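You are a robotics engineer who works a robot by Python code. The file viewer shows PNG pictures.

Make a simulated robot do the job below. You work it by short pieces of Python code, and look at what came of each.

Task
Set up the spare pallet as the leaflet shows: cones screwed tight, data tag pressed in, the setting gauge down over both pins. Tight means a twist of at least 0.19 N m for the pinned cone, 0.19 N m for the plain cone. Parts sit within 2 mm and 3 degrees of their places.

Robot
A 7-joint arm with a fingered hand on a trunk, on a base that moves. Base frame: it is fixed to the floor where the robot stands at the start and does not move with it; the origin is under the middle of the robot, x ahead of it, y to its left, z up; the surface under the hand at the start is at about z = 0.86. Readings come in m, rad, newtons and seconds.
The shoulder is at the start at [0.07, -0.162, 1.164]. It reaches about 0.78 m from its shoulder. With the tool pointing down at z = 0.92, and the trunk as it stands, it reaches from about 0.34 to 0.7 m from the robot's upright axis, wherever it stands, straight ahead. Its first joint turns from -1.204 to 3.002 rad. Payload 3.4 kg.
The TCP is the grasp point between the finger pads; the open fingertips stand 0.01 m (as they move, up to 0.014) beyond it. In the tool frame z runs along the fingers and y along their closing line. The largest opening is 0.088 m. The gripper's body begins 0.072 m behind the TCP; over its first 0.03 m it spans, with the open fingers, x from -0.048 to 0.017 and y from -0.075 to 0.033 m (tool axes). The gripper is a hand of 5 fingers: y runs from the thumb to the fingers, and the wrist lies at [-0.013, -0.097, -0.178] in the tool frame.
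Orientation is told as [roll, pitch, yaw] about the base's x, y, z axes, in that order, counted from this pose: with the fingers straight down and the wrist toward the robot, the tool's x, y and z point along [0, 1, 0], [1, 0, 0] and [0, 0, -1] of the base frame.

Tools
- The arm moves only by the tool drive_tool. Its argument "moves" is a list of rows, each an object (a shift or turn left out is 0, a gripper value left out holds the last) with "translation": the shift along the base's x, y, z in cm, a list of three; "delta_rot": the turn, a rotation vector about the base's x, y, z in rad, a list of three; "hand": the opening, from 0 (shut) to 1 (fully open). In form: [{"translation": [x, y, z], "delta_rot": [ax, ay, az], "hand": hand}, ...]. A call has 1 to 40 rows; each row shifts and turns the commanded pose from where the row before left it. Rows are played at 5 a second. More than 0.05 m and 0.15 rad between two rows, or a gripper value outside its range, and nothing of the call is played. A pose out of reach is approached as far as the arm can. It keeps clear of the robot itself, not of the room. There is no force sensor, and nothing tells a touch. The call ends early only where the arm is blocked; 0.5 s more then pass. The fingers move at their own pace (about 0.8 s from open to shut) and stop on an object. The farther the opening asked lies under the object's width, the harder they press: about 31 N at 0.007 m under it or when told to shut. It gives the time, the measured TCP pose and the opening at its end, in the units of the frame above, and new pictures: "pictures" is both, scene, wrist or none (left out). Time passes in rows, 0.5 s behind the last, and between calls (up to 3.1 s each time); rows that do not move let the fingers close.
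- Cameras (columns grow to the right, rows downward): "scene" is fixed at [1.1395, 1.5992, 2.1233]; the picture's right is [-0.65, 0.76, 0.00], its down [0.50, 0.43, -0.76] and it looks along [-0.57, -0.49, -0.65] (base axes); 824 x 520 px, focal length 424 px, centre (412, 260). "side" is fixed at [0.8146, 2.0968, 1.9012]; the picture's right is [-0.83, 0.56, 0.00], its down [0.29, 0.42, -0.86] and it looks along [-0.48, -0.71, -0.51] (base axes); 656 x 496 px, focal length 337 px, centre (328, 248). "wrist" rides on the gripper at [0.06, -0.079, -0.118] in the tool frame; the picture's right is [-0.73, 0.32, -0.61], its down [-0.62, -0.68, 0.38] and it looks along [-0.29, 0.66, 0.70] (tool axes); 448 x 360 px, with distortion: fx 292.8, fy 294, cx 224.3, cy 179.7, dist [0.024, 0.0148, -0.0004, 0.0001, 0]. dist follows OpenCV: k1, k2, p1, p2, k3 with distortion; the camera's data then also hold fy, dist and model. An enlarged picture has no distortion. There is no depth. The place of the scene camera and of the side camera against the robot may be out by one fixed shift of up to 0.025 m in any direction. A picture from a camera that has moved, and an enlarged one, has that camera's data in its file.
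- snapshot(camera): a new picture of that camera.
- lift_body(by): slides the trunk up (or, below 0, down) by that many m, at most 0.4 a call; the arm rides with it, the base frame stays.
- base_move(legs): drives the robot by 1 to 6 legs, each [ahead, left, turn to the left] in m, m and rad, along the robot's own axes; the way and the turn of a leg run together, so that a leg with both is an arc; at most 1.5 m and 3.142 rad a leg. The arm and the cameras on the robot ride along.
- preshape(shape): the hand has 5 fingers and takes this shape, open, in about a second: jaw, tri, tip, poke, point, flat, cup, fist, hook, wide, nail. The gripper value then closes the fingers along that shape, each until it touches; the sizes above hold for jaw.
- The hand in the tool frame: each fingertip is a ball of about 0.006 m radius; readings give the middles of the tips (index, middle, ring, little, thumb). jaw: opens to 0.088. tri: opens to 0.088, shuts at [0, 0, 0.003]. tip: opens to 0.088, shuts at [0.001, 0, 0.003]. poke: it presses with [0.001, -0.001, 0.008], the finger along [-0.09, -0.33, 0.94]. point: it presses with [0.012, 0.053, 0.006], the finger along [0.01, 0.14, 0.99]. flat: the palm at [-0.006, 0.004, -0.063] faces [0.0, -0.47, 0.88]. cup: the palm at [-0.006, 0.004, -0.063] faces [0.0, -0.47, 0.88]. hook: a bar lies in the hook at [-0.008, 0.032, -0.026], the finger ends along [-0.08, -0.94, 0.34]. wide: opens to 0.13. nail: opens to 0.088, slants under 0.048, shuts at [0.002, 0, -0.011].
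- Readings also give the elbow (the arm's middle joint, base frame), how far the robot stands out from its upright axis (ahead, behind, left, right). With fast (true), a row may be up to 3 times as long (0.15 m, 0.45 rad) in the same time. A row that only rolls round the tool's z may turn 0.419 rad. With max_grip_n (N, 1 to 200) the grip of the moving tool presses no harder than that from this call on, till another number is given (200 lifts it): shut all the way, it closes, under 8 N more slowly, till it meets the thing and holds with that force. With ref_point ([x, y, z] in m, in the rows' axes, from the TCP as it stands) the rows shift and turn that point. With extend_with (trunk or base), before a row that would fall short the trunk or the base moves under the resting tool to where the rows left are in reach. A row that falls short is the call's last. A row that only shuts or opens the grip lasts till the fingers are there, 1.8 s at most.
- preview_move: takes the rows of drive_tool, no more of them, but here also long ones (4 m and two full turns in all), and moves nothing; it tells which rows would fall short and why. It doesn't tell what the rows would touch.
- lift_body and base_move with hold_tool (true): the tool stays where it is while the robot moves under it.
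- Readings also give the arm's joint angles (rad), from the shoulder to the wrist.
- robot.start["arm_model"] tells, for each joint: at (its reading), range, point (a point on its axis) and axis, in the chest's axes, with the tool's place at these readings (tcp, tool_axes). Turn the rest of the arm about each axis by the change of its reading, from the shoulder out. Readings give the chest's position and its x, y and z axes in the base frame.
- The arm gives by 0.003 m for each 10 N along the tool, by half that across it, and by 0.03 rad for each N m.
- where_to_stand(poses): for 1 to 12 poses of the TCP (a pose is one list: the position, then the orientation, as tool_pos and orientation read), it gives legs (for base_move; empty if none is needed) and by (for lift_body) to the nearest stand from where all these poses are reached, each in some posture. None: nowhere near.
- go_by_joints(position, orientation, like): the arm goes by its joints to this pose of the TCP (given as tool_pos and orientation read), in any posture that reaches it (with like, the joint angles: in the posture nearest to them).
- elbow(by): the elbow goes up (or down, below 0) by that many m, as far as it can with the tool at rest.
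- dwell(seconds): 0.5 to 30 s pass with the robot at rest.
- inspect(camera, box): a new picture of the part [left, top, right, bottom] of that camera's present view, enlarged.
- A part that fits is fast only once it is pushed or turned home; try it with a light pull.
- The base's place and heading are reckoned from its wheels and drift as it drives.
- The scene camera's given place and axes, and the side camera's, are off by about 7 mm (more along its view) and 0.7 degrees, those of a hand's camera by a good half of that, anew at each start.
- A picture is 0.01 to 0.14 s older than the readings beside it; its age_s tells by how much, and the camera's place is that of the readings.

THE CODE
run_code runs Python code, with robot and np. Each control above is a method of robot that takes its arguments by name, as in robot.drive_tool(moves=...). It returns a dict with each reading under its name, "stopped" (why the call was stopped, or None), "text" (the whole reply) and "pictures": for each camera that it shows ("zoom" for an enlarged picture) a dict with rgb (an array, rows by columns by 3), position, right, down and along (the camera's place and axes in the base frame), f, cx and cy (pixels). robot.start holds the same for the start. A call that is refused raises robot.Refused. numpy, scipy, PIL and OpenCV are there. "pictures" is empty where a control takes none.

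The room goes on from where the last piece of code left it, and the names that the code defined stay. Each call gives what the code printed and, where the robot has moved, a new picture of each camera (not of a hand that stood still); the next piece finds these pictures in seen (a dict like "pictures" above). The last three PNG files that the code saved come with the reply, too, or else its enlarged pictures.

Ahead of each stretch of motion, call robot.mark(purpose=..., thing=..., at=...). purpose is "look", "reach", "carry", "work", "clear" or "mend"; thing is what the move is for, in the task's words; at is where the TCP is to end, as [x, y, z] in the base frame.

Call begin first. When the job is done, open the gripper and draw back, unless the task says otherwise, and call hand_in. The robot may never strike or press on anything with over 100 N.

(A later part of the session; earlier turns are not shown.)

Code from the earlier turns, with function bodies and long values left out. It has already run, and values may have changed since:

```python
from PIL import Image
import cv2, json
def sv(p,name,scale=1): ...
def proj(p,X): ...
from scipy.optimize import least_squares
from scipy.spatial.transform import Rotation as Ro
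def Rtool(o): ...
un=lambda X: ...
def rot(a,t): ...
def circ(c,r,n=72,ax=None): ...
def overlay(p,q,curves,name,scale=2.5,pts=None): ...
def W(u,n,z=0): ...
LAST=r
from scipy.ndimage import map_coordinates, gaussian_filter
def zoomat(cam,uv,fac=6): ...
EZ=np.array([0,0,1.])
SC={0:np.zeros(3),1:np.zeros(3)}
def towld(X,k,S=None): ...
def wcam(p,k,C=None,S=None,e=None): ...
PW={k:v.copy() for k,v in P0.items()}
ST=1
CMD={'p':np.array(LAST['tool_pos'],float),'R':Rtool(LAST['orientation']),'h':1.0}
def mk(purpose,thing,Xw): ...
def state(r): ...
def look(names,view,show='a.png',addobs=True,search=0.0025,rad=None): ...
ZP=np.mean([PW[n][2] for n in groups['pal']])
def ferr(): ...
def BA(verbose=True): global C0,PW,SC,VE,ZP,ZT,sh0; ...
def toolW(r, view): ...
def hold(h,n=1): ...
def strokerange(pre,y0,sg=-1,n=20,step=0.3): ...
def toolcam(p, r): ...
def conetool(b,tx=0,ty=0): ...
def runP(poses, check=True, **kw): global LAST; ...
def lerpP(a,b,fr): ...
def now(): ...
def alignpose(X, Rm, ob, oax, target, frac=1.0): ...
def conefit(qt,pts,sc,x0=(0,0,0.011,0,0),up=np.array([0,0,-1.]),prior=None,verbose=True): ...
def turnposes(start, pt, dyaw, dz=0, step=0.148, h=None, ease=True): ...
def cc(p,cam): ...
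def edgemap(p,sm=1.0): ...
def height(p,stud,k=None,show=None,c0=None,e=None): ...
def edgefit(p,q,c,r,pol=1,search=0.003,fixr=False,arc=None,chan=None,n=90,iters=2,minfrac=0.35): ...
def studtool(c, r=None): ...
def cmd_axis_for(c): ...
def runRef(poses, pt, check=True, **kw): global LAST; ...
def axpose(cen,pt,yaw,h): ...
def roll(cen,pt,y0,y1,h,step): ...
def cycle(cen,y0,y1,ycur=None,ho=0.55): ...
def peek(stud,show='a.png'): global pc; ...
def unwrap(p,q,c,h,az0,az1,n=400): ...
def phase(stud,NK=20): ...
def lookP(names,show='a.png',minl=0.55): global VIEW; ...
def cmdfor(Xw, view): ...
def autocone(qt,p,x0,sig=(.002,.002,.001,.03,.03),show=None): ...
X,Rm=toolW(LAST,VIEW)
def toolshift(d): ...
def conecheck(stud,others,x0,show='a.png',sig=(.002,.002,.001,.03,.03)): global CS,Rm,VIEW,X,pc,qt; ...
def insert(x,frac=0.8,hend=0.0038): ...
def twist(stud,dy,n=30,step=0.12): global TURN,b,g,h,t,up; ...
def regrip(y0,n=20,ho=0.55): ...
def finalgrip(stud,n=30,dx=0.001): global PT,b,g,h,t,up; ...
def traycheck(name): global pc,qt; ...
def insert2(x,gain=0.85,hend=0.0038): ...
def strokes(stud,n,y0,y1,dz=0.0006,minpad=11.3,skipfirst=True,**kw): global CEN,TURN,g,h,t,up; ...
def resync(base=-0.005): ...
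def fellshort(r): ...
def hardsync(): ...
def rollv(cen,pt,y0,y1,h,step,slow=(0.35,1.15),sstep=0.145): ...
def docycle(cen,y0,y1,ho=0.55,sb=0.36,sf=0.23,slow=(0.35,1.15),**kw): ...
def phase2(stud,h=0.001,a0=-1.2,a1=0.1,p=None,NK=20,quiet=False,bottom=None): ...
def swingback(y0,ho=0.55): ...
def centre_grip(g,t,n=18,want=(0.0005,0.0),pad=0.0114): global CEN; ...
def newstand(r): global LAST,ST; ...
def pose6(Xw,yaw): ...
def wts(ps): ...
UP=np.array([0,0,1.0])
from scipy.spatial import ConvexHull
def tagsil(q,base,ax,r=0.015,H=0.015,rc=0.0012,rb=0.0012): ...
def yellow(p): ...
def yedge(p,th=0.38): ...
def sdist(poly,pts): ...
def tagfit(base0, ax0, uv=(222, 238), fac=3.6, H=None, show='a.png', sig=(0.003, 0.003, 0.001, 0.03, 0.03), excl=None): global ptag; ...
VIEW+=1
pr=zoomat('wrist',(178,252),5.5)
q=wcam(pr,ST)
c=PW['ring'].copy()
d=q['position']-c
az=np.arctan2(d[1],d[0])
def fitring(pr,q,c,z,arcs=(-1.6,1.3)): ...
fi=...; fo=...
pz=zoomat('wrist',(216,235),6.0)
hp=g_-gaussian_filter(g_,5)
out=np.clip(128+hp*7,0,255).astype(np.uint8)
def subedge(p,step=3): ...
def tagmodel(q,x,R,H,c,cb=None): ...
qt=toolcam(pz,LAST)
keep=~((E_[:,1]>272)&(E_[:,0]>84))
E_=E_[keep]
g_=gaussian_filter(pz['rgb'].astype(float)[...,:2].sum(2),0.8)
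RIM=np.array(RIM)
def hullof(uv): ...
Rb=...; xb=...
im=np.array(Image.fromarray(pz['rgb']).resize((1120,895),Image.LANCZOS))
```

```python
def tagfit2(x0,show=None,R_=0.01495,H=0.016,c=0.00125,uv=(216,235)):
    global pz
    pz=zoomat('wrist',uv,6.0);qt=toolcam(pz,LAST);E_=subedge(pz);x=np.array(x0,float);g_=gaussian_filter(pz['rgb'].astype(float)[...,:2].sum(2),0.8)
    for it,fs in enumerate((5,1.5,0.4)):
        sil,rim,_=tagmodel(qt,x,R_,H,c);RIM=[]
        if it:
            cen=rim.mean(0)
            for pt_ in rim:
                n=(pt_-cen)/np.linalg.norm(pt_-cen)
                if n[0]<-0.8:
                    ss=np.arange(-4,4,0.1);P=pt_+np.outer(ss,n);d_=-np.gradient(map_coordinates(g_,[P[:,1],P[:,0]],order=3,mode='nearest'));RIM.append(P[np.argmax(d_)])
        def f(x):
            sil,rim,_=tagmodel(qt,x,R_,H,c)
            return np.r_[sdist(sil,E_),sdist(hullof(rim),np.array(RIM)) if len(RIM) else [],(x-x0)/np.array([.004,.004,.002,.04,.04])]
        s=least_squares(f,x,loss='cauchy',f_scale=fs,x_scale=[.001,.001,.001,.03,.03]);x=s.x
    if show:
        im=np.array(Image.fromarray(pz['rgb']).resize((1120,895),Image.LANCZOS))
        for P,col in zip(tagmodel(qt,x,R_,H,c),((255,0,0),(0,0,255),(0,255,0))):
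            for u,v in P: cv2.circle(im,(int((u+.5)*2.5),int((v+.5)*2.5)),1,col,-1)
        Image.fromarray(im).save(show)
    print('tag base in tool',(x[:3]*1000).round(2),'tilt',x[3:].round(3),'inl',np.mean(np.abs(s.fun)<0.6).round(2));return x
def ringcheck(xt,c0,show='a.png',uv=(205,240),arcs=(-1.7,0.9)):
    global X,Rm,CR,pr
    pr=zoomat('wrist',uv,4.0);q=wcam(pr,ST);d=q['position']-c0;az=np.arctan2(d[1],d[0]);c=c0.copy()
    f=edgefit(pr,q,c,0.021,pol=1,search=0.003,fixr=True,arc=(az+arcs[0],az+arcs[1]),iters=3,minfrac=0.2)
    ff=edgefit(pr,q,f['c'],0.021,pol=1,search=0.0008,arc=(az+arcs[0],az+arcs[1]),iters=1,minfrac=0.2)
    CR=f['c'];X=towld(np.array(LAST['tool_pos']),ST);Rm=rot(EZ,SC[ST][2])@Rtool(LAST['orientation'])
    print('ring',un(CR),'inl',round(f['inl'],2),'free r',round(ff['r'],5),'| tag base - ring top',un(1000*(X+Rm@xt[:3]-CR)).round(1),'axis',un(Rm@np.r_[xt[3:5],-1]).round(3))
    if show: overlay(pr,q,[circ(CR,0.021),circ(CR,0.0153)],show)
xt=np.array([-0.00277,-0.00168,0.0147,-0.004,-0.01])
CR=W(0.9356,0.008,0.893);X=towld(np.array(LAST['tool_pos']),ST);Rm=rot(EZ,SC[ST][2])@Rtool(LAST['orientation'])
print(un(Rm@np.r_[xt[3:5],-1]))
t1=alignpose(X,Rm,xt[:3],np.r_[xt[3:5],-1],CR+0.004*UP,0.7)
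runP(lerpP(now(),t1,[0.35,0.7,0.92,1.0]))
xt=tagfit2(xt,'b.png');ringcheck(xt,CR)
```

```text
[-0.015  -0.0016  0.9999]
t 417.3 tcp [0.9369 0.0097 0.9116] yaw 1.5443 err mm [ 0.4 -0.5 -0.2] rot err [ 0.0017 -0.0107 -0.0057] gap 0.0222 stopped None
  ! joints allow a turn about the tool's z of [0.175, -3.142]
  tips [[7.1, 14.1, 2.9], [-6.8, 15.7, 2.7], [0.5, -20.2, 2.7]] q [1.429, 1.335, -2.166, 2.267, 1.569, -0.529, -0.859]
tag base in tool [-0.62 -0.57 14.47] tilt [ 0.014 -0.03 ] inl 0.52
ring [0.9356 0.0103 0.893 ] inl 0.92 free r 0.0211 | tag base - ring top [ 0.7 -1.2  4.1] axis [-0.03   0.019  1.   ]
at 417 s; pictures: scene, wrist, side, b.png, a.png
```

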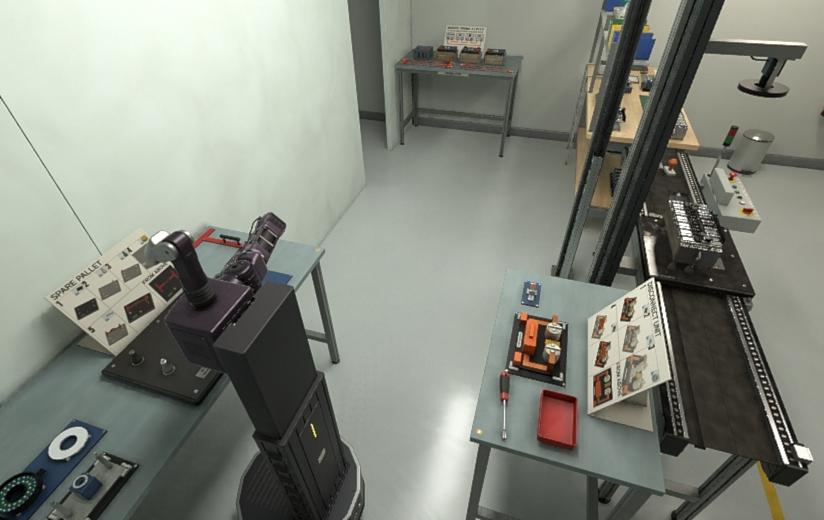

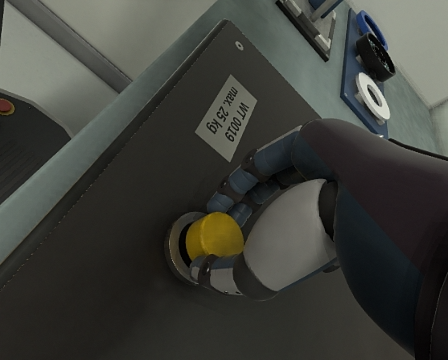

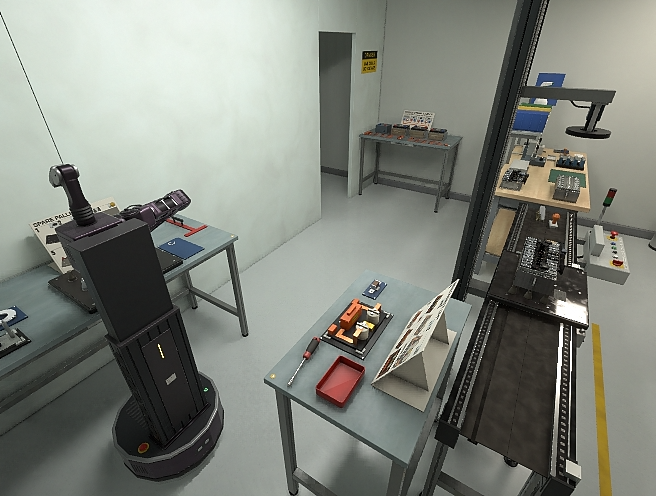

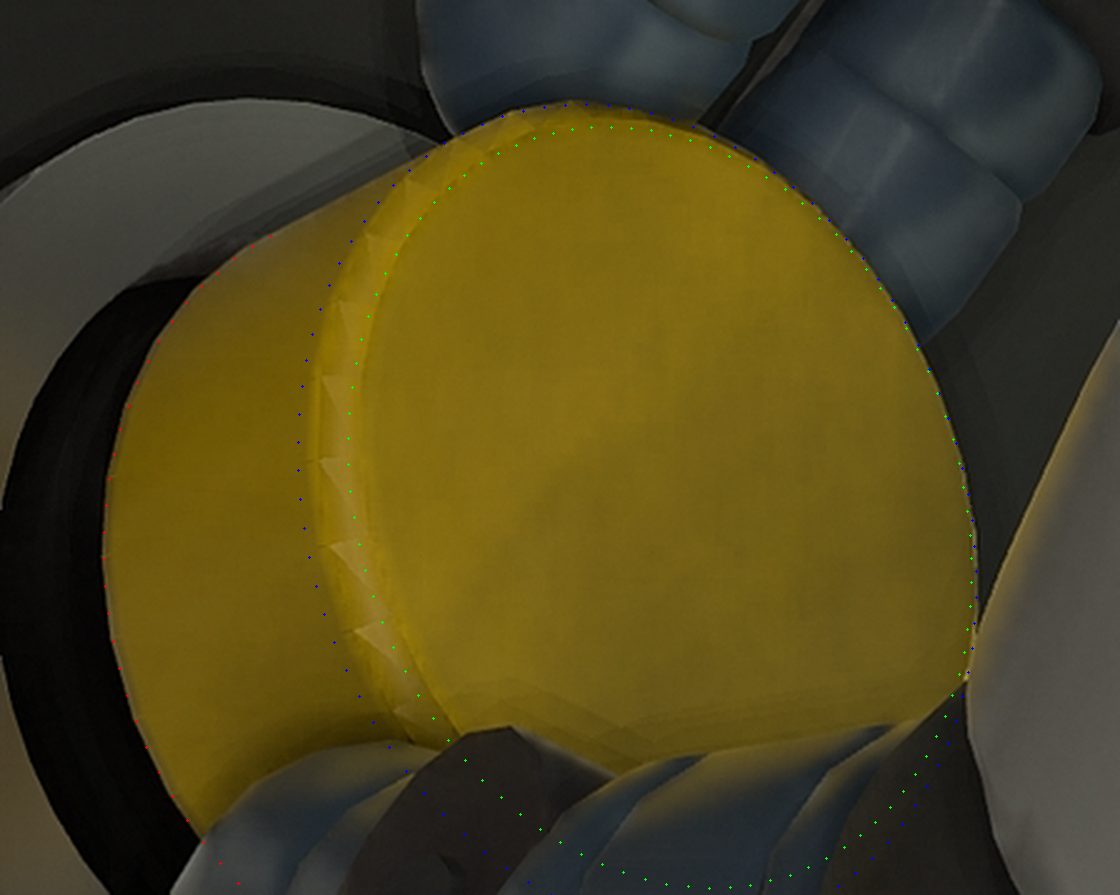

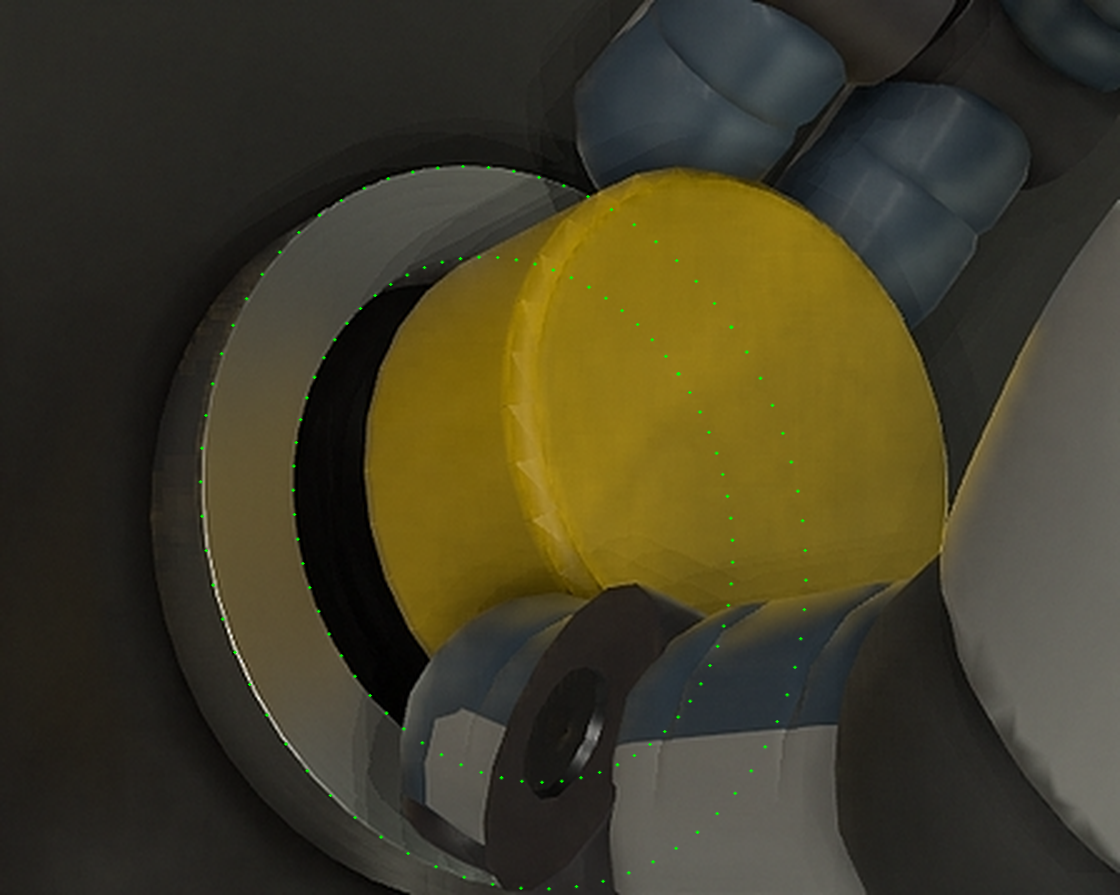

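```python
def Mc(q): return np.stack([q['right'],q['down'],q['along']],1)
TAGC=(np.array([-0.00277,-0.00168,0.01469])-qt['position'])@Mc(qt);TAGA=np.array([-0.004,-0.01,-1])@Mc(qt)
def tagrel():
    qw=wcam(zoomat('wrist',(216,235),6.0),ST);Tb=qw['position']+Mc(qw)@TAGC;Ta=Mc(qw)@TAGA
    print('tag base - ring top',un(1000*(Tb-CR)).round(2),'axis',un(Ta).round(3));return Tb,Ta
Tb,Ta=tagrel()
qn=toolcam(pz,LAST);print((qn['position']*1000).round(2),(qt['position']*1000).round(2),Ro.from_matrix(Mc(qn)@Mc(qt).T).as_rotvec())
```

```text
tag base - ring top [ 0.22 -0.84  4.67] axis [-0.011  0.002  1.   ]
[  63.72  -83.94 -123.28] [  60.96  -84.51 -122.66] [-0.00064911 -0.00143797  0.00043607]
at 417 s; pictures: 692_zoom.png
```

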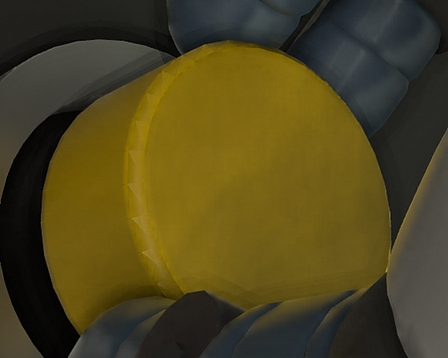

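```python
dxy=rot(EZ,-SC[ST][2])@(W(-0.0003,0.0009,0)-W(0,0,0))
p0,R0_,_=now()
runP([(p0+dxy-0.001*UP,R0_,0.0)]+[(p0+dxy-d*UP,R0_,0.0) for d in (0.003,0.005,0.007,0.009)])
xt=tagfit2(xt,'b.png');ringcheck(xt,CR)
```

```text
t 418.8 tcp [0.9374 0.0122 0.9028] yaw 1.5443 err mm [1.2 1.1 0. ] rot err [ 0.0017 -0.0107 -0.0057] gap 0.0227 stopped None
  ! joints allow a turn about the tool's z of [0.175, -3.142]
  tips [[6.7, 13.8, 2.2], [-6.8, 15.7, 2.7], [0.5, -20.2, 2.7]] q [1.405, 1.323, -2.173, 2.251, 1.555, -0.504, -0.862]
tag base in tool [-5.78  4.09 18.1 ] tilt [ 0.114 -0.085] inl 0.2
ring [0.9375 0.009  0.893 ] inl 0.81 free r 0.02122 | tag base - ring top [ 3.9 -2.8 -8.3] axis [-0.082  0.12   1.   ]
at 419 s; pictures: scene, wrist, side, b.png, a.png
```

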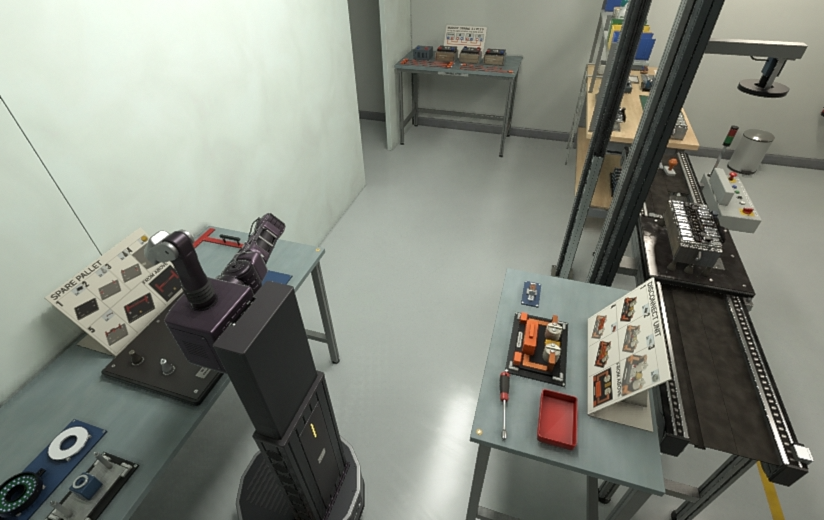

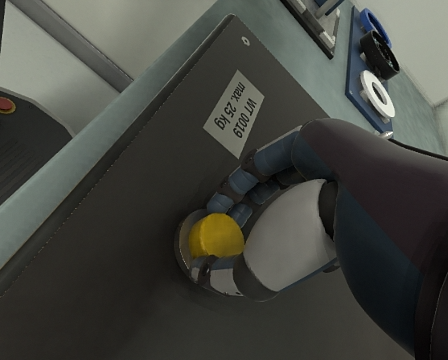

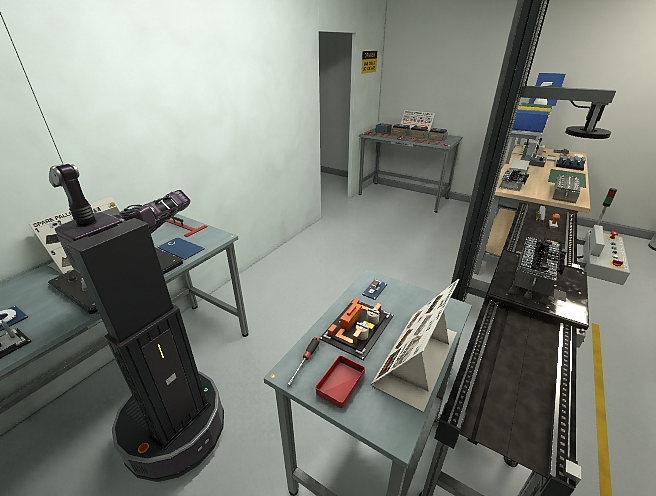

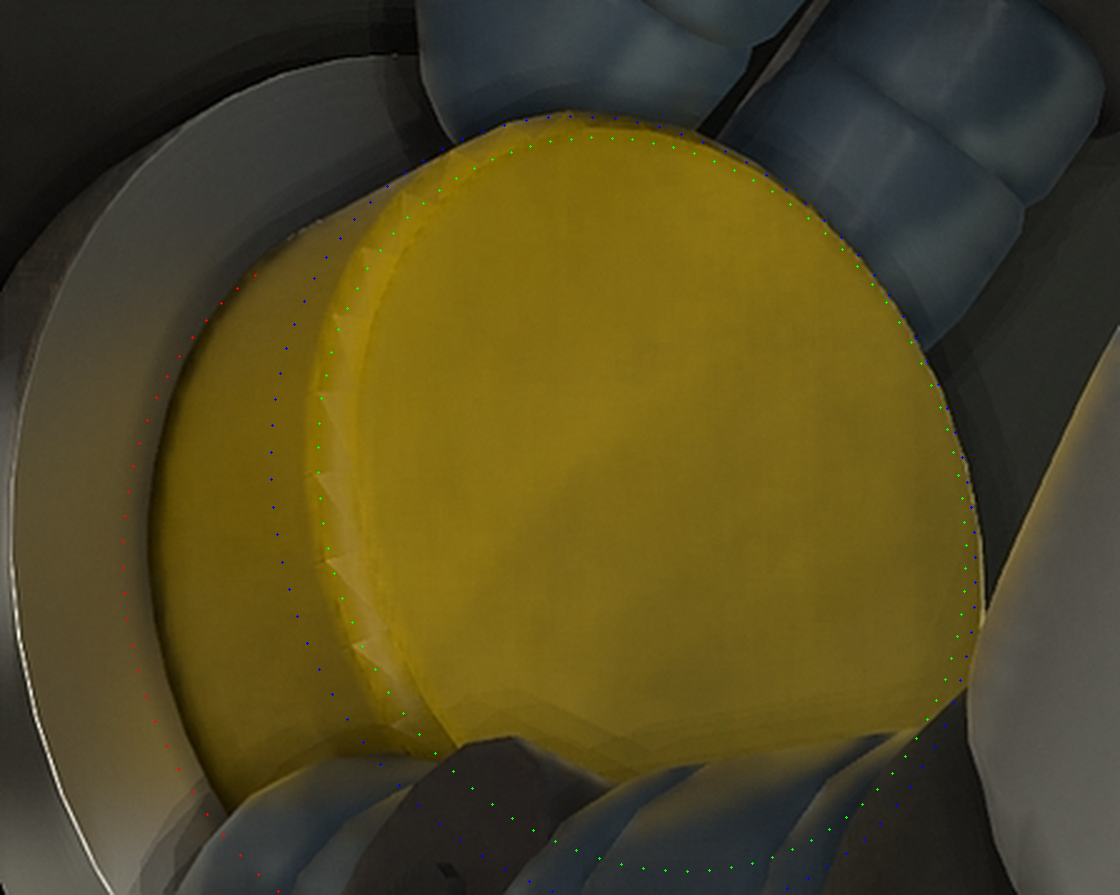

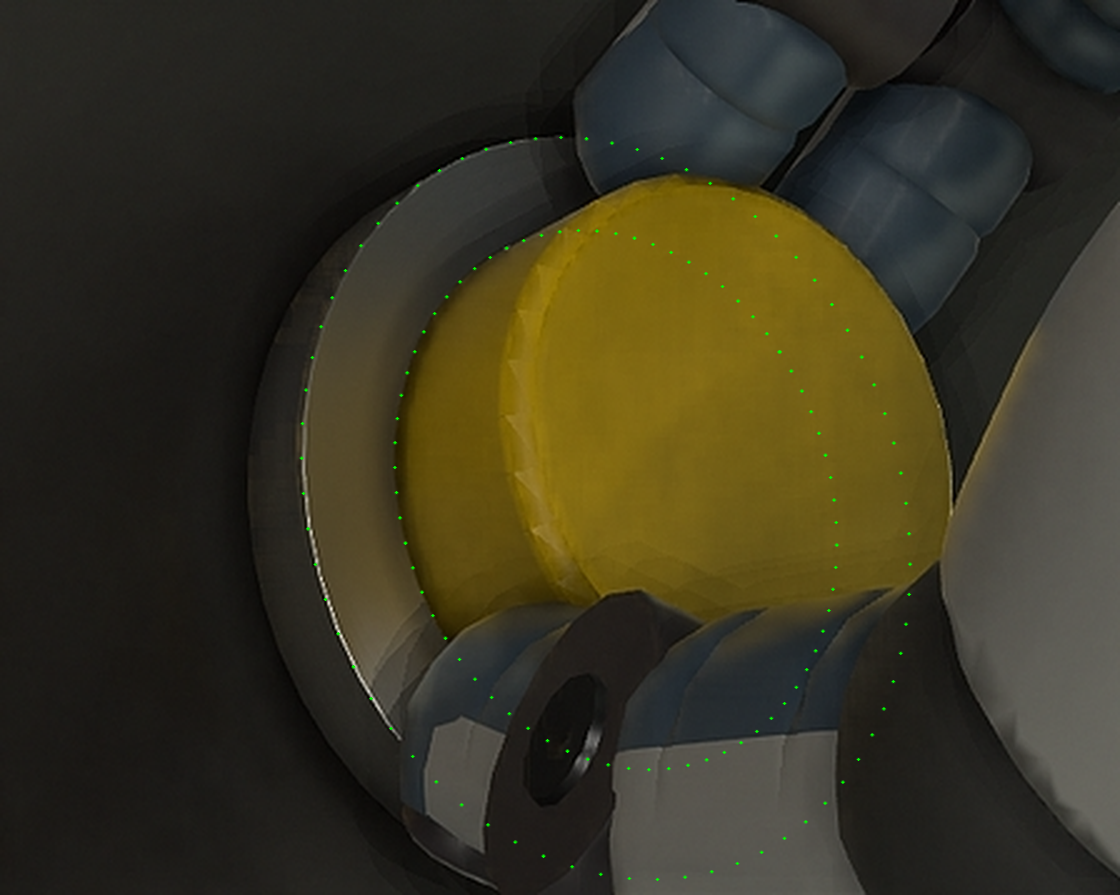

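```python
def tagdepth(c0,uv=(208,240),fac=4.6,show='a.png',arcs=(-1.6,0.6),top=(-3.9,-1.2),rimarc=(-0.9,0.5),h0=0.011):
    global CR,pr
    pr=zoomat('wrist',uv,fac);q=wcam(pr,ST);d=q['position']-c0;az=np.arctan2(d[1],d[0]);c=c0.copy()
    for it in range(3):
        f=edgefit(pr,q,c,0.021,pol=0 if it else 1,search=0.003 if it==0 else 0.0007,fixr=True,arc=(az+arcs[0],az+arcs[1]),iters=2,minfrac=0.2);c=f['c']
    CR=c;E=edgemap(pr,0.8)
    def arcp(cen,r,a0,a1,n=60):
        a=az+np.linspace(a0,a1,n);return cen+np.stack([r*np.cos(a),r*np.sin(a),0*a],1)
    def sc(P): uv_=proj(q,P);return map_coordinates(E,[uv_[:,1],uv_[:,0]],order=1).mean()
    hs=np.arange(0.003,0.008,0.00005);s_=[sc(arcp(c-h*UP,0.02115,-0.9,0.5)) for h in hs];hr=hs[np.argmax(gaussian_filter(np.array(s_),2))]
    hs=np.arange(h0-0.003,h0+0.004,0.00005)
    s1=[sc(arcp(c+(h-0.00125)*UP,0.01495,*rimarc)) for h in hs];s2=[sc(arcp(c+(h-0.0002)*UP,0.0139,-3.5,-2.6)) for h in hs]
    h1=hs[np.argmax(gaussian_filter(np.array(s1),2))];h2=hs[np.argmax(gaussian_filter(np.array(s2),2))]
    print('ring',un(c),'inl',round(f['inl'],2),'ring height %.2f | tag top over ring: by near rim %.2f, by far edge %.2f'%(hr*1000,h1*1000,h2*1000))
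    if show: overlay(pr,q,[circ(c,0.021),arcp(c-hr*UP,0.02115,-0.9,0.5,20),arcp(c+(h1-0.00125)*UP,0.01495,*rimarc,20),arcp(c+(h2-0.0002)*UP,0.0139,-3.5,-2.6,20)],show)
    return hr,h1,h2
tagdepth(CR)
```

```text
ring [0.9374 0.0089 0.893 ] inl 0.88 ring height 5.55 | tag top over ring: by near rim 11.10, by far edge 12.25
at 419 s; pictures: a.png
```

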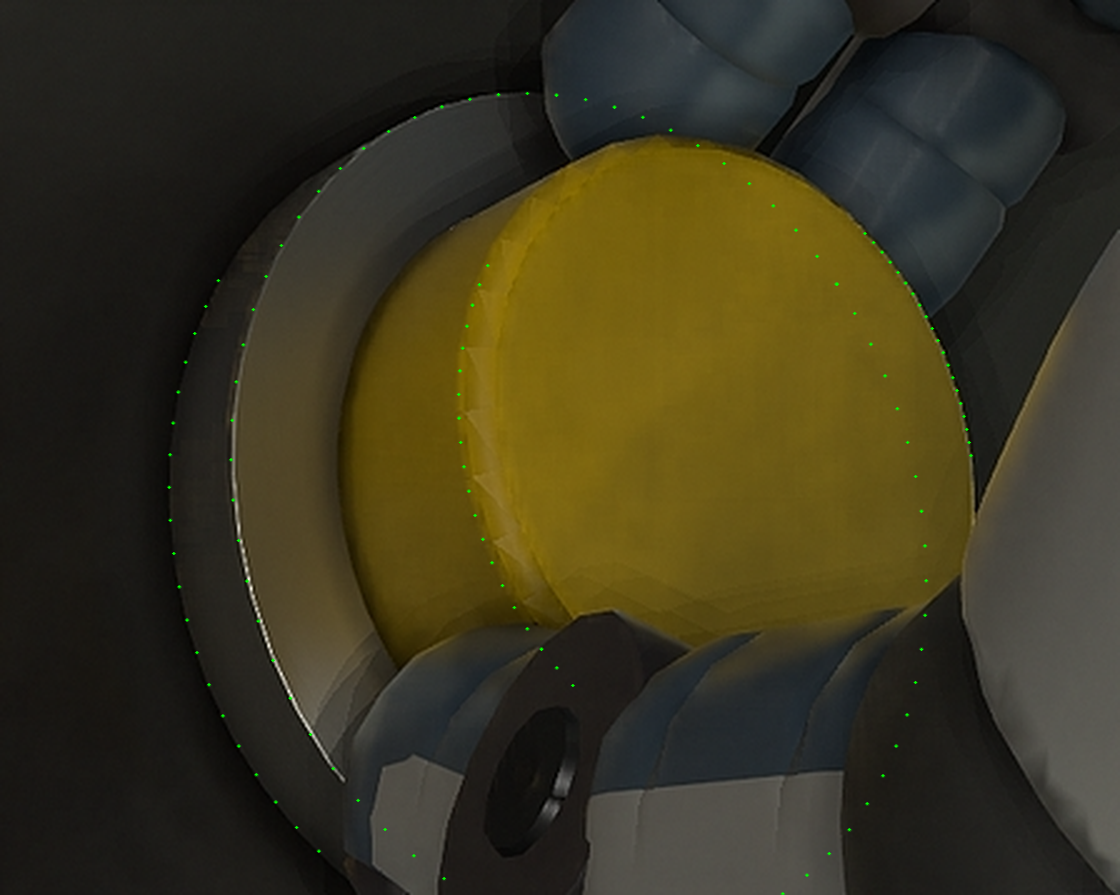

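```python
PIN=CMD['p'].copy();RIN=CMD['R'].copy()
mk('clear','data tag',towld(PIN+0.028*UP,ST))
sh=toolshift([-0.003,-0.0002])
runP([(PIN,RIN,0.5),(PIN+0.008*UP,RIN,0.5),(PIN+0.022*UP+sh*0.6,RIN,0.5),(PIN+0.028*UP+sh,RIN,0.5)])
tagdepth(CR,uv=(190,248),fac=4.6,show='b.png',arcs=(-1.8,1.2))
mk('work','data tag',towld(PIN+sh,ST))
r=robot.preshape(shape='poke');LAST=r;state(r);print(r['text'][:900])
```

```text
t 420.7 tcp [0.9362 0.0074 0.9302] yaw 1.5443 err mm [ 0.2 -0.8 -0.6] rot err [ 0.0013 -0.0098 -0.0057] gap 0.045 stopped None
  ! joints allow a turn about the tool's z of [0.349, -3.142]
  tips [[7.0, 27.9, 3.3], [-7.0, 28.4, 2.8], [0.3, -29.3, 3.3]] q [1.464, 1.372, -2.128, 2.302, 1.602, -0.593, -0.853]
ring [0.9362 0.0106 0.893 ] inl 0.97 ring height 5.40 | tag top over ring: by near rim 9.85, by far edge 11.00
t 422.3 tcp [0.9362 0.0073 0.93  ] yaw 1.5443 err mm [ 0.2 -0.9 -0.8] rot err [ 0.0017 -0.0107 -0.0057] gap 0.0 stopped None
time_s: 422.3
tool_pos: [0.8486, 0.387, 0.93]
orientation: [-0.004, 0.0, 0.403]
finger_gap: 0.0
shape: poke
fingertips: [[0.0016, 0.0034, 0.0028], [-0.0064, -0.0033, -0.0349], [-0.0208, -0.0062, -0.0413], [-0.0319, -0.0075, -0.047], [0.0101, 0.0003, -0.0311]]
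joint angles: [1.463, 1.372, -2.128, 2.3, 1.602, -0.592, -0.855]
elbow: [0.5397, 0.3862, 1.2366]
trunk travel left (down, up): [-0.75, 0.19]
robot x, y, heading: [0.8947, 0.7151, -1.138]
stands out: [0.342, 0.261, 0.261, 0.531]
chest position: [0.8926, 0.7138, 1.2607]
chest axes: [[0.417, -0.9089, -0.0001], [0.9089, 0.417, 0.0022], [-0.0019, -0.001, 1.0]]
at 422 s; pictures: scene, wrist, side, b.png
```

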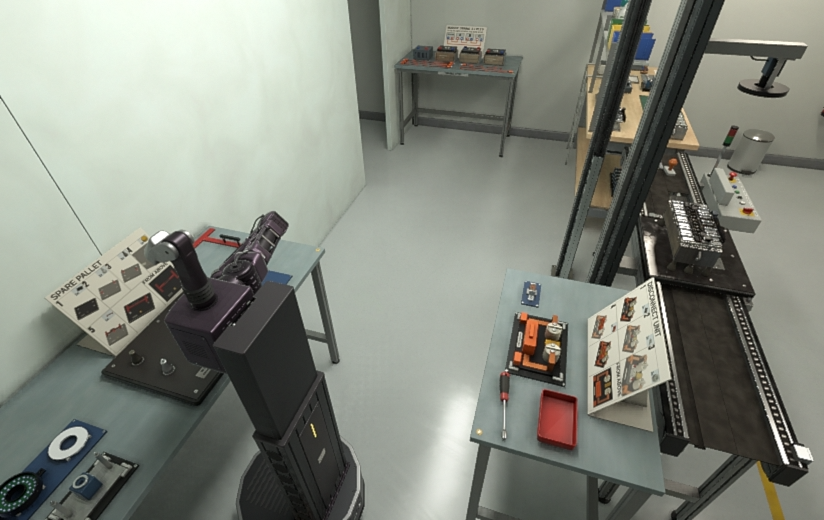

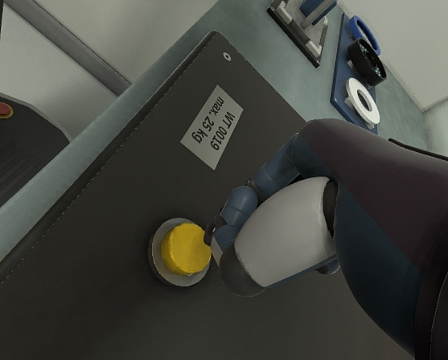

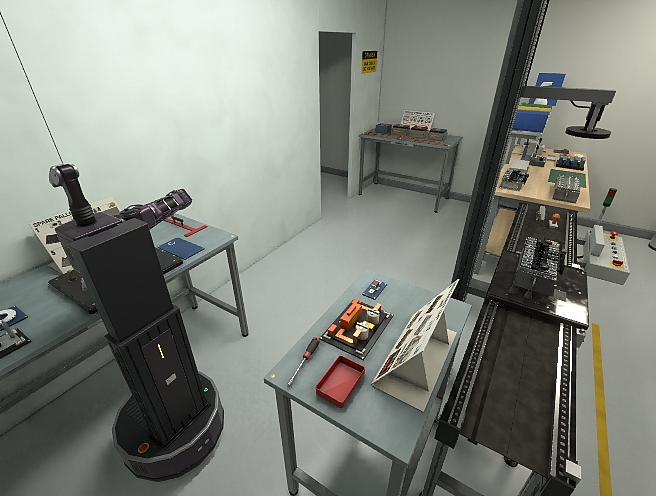

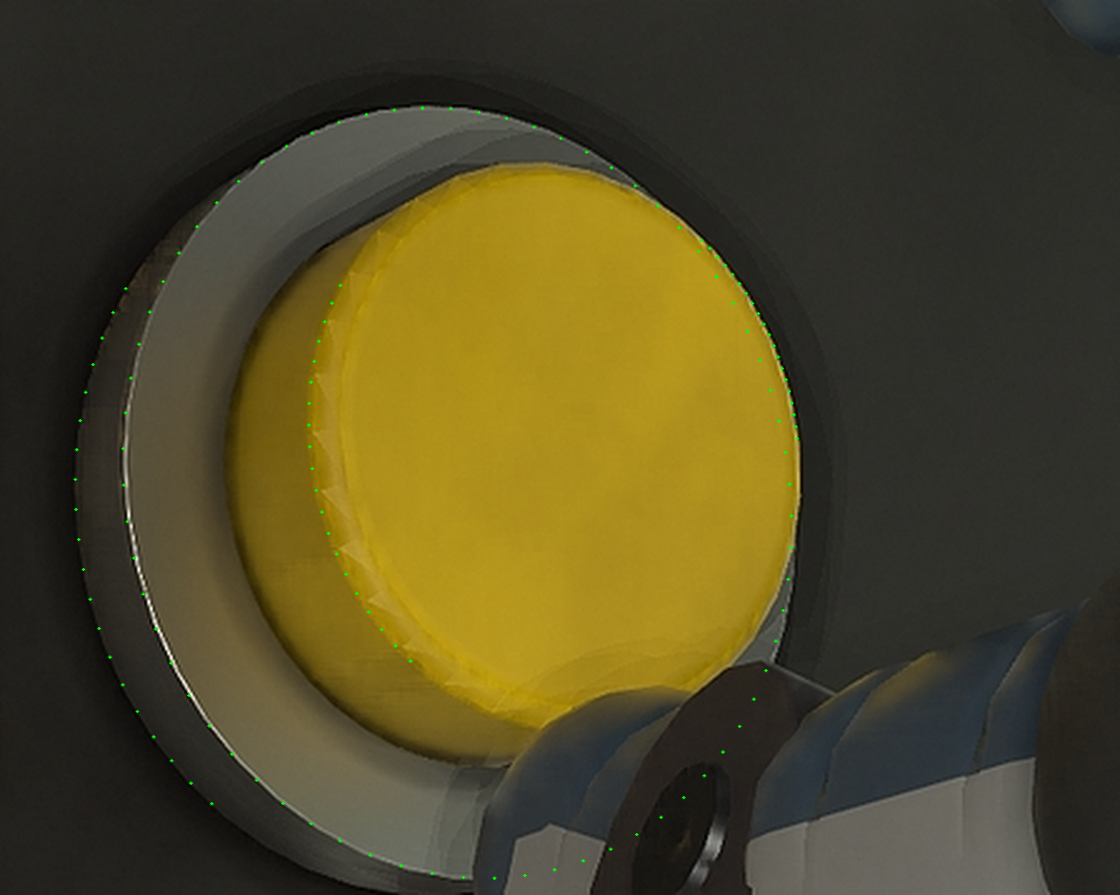

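```python
tagdepth(CR,uv=(186,250),fac=5,show=None,arcs=(-1.8,1.2))
p0,R0_,_=now();CMD['h']=1.0
zc=0.9135
dxy=rot(EZ,-SC[ST][2])@(W(-0.001,0.0007,0)-W(0,0,0))
mkp=lambda z:(np.r_[(p0+dxy)[:2],z],R0_,1.0)
runP([mkp(z) for z in (0.922,0.916,0.912,0.908,0.905,0.905)],max_grip_n=200)
print(LAST['tool_pos'],CMD['p'])
pr=zoomat('wrist',(215,240),3.6);sv(pr,'a.png',2.5)
```

```text
ring [0.9363 0.0106 0.893 ] inl 0.9 ring height 5.45 | tag top over ring: by near rim 9.85, by far edge 11.05
t 424.0 tcp [0.9386 0.0082 0.9121] yaw 1.5443 err mm [ 3.6 -0.7  7.1] rot err [ 0.0013 -0.0098 -0.0057] gap 0.0 stopped None
  ! joints allow a turn about the tool's z of [0.175, -3.142]
  tips [[2.5, -3.2, 1.8], [-6.9, -2.9, -39.5], [5.4, -2.4, -34.7]] q [1.408, 1.332, -2.138, 2.255, 1.581, -0.536, -0.867]
[0.8504, 0.3888, 0.9121] [0.84680396 0.38789296 0.905     ]
at 424 s; pictures: scene, wrist, side, a.png
```

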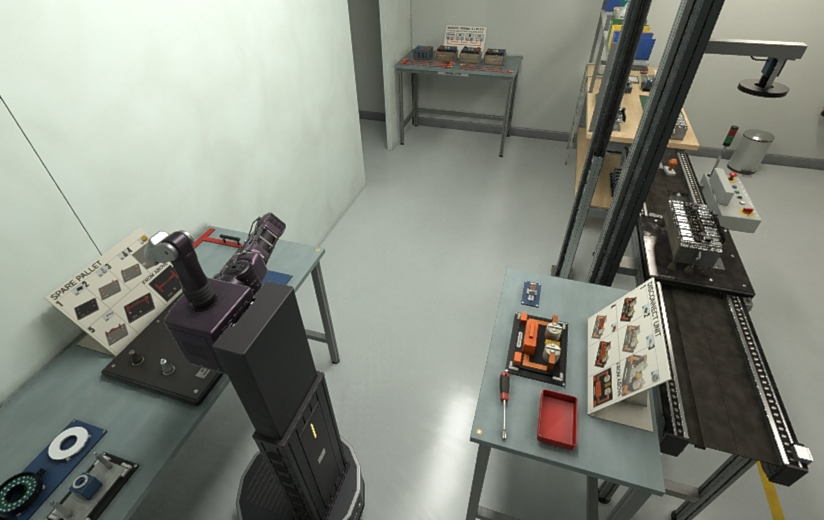

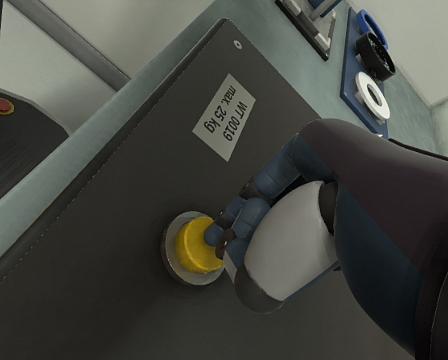

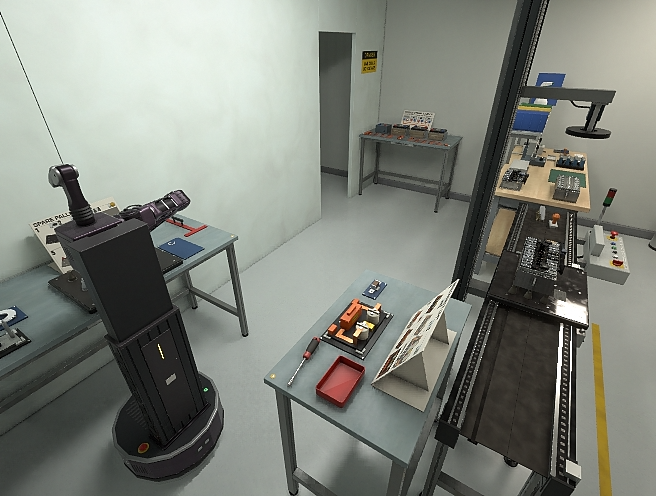

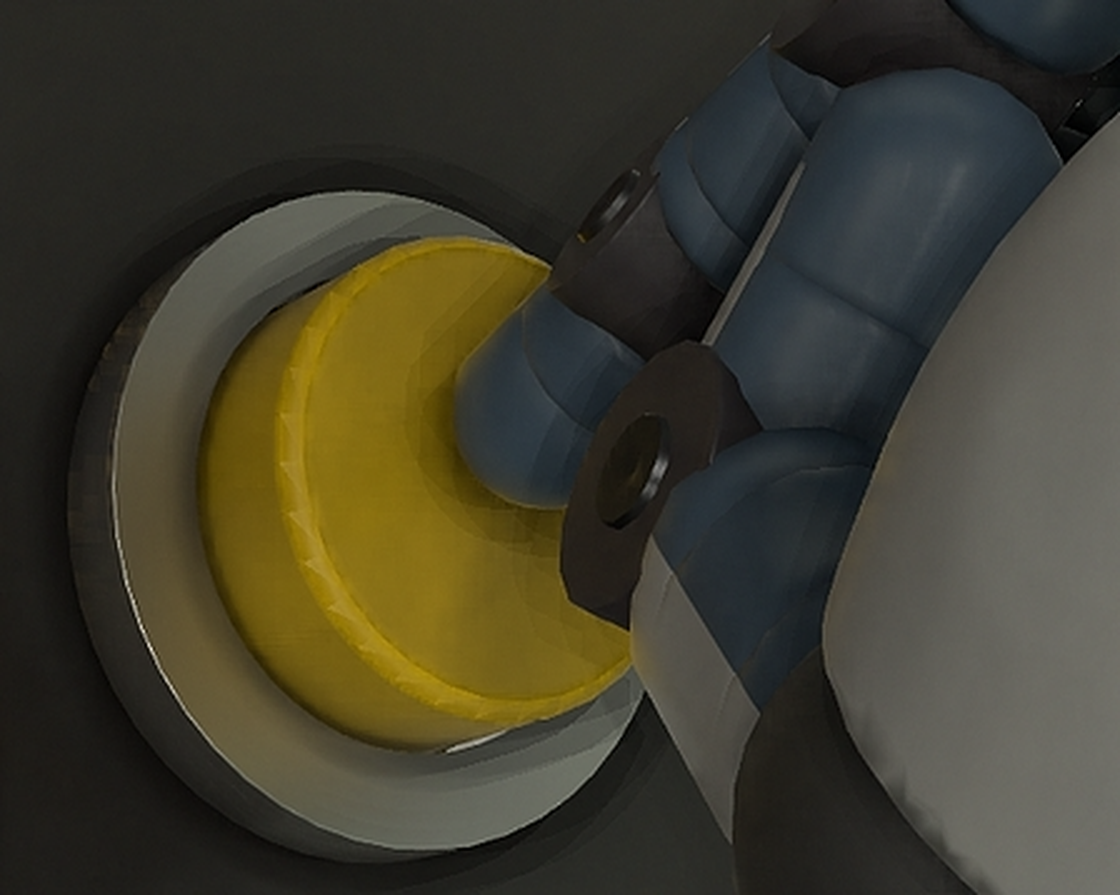

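```python
tagdepth(CR,uv=(196,248),fac=5,show='a.png',arcs=(-1.8,1.5))
print(LAST['text'])
```

```text
ring [0.9371 0.0081 0.893 ] inl 0.71 ring height 5.55 | tag top over ring: by near rim 10.15, by far edge 9.85
time_s: 424.0
tool_pos: [0.8504, 0.3888, 0.9121]
orientation: [-0.004, 0.001, 0.403]
finger_gap: 0.0
shape: poke
fingertips: [[0.0025, -0.0032, 0.0018], [-0.0069, -0.0029, -0.0395], [-0.0207, -0.0062, -0.0458], [-0.0317, -0.0073, -0.0516], [0.0054, -0.0024, -0.0347]]
joint angles: [1.408, 1.332, -2.138, 2.255, 1.581, -0.536, -0.867]
elbow: [0.5477, 0.377, 1.2306]
joints allow a turn about the tool's z of: [0.175, -3.142]
trunk travel left (down, up): [-0.75, 0.19]
robot x, y, heading: [0.8947, 0.7151, -1.136]
stands out: [0.342, 0.261, 0.261, 0.526]
chest position: [0.8934, 0.7165, 1.2606]
chest axes: [[0.4171, -0.9089, 0.0008], [0.9089, 0.4171, 0.0008], [-0.001, 0.0004, 1.0]]
at 424 s; pictures: a.png
```

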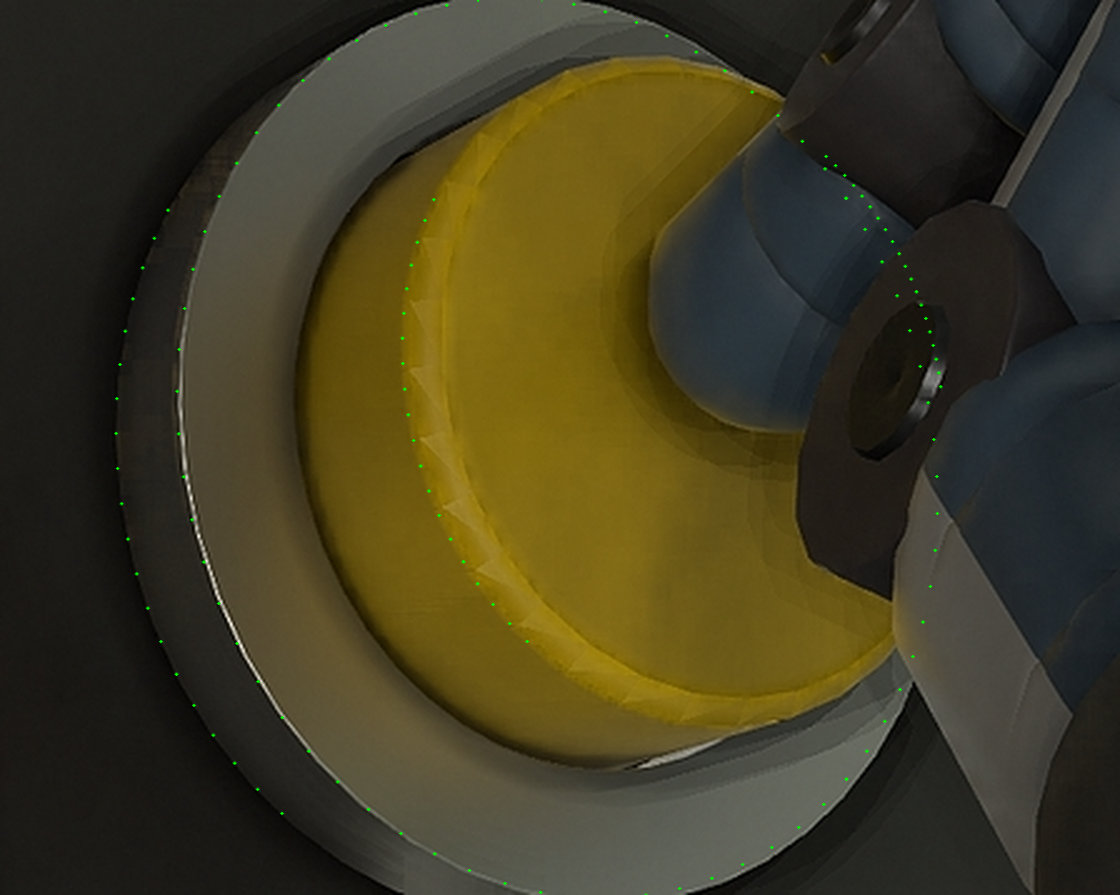

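```python
p0,R0_,_=now();dy_=toolshift([0,0.001])
runP([(p0-0.0025*UP+dy_*0.5,R0_,1.0),(p0-0.005*UP+dy_,R0_,1.0),(p0-0.005*UP+dy_,R0_,1.0)])
tagdepth(CR,uv=(196,248),fac=5,show='a.png',arcs=(-1.8,1.5))
```

```text
t 425.1 tcp [0.9408 0.0081 0.9109] yaw 1.5443 err mm [ 4.8 -0.7 10.9] rot err [ 0.0017 -0.0107 -0.0057] gap 0.0 stopped None
  ! joints allow a turn about the tool's z of [0.175, -3.142]
  tips [[3.4, -3.0, 0.7], [-6.9, -2.9, -39.5], [5.4, -2.4, -34.7]] q [1.403, 1.326, -2.136, 2.251, 1.581, -0.531, -0.867]
ring [0.9365 0.0098 0.893 ] inl 0.77 ring height 5.55 | tag top over ring: by near rim 10.05, by far edge 8.40
at 425 s; pictures: scene, wrist, side, a.png
```

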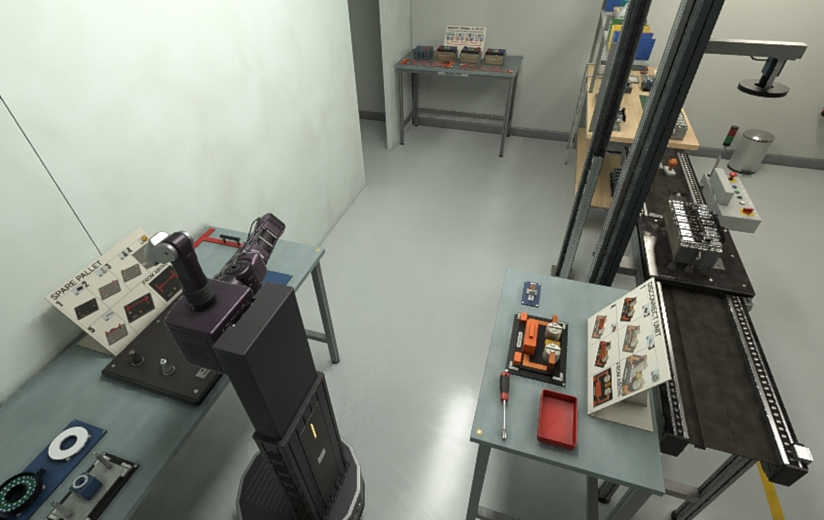

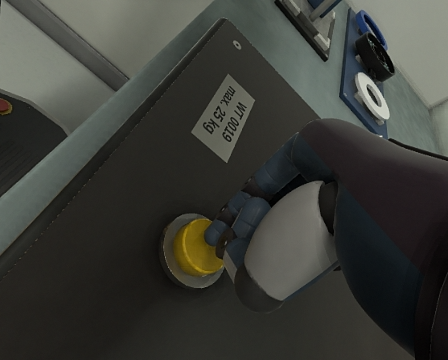

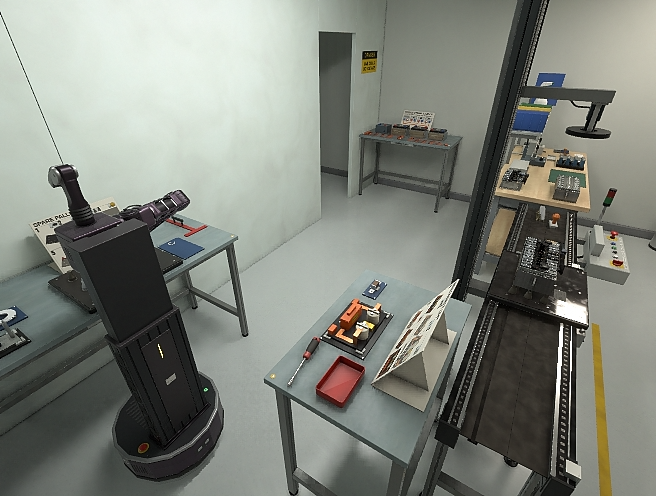

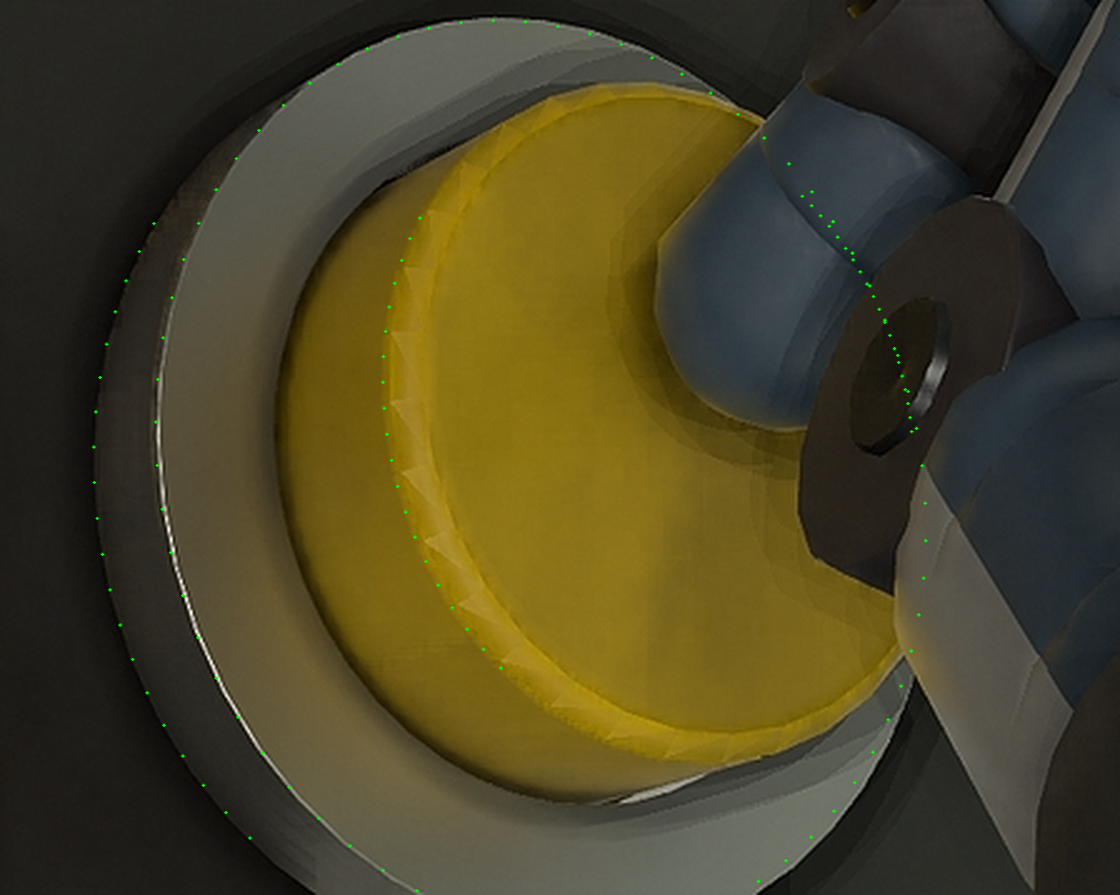

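```python
p0,R0_,_=now()
top=np.r_[PIN[:2]+toolshift([-0.0005,-0.001])[:2],0.927]
runP([(p0+0.007*UP,R0_,1.0),(np.r_[p0[:2],0.917],R0_,1.0),(top,R0_,1.0)])
r=robot.preshape(shape='jaw');LAST=r;state(r);CMD['h']=1.0
tagdepth(CR,uv=(188,250),fac=4.6,show='b.png',arcs=(-1.8,1.2))
low=np.r_[top[:2],PIN[2]+0.0005]
mk('work','data tag',towld(low,ST))
runP([(top-0.008*UP,R0_,0.55),(top-0.017*UP,R0_,0.5),(low,R0_,0.45),(low,R0_,0.0)],max_grip_n=3)
tagdepth(CR,show='a.png')
```

```text
t 426.4 tcp [0.9371 0.0097 0.9263] yaw 1.5433 err mm [ 1.9 -1.  -0.7] rot err [ 0.0031 -0.0014 -0.0067] gap 0.0 stopped None
  ! joints allow a turn about the tool's z of [0.349, -3.142]
  tips [[1.8, 1.5, 2.0], [-6.9, -2.9, -39.5], [5.4, -2.4, -34.7]] q [1.436, 1.37, -2.11, 2.302, 1.581, -0.593, -0.84]
t 427.3 tcp [0.9371 0.01   0.9262] yaw 1.5433 err mm [ 1.9 -0.7 -0.8] rot err [ 0.0031 -0.0014 -0.0067] gap 0.0811 stopped None
ring [0.9349 0.0091 0.893 ] inl 1.0 ring height 5.40 | tag top over ring: by near rim 10.05, by far edge 11.10
t 429.7 tcp [0.9361 0.0106 0.9042] yaw 1.5443 err mm [ 0.9 -0.1  0.9] rot err [ 0.0034 -0.0045 -0.0057] gap 0.026 stopped None
  ! joints allow a turn about the tool's z of [0.175, -3.142]
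  tips [[4.9, 17.4, 3.5], [-8.9, 20.7, 3.3], [0.3, -21.0, 2.9]] q [1.372, 1.326, -2.129, 2.244, 1.56, -0.524, -0.867]
ring [0.9369 0.0092 0.893 ] inl 0.92 ring height 5.55 | tag top over ring: by near rim 10.05, by far edge 10.90
at 430 s; pictures: scene, wrist, side, b.png, a.png
```

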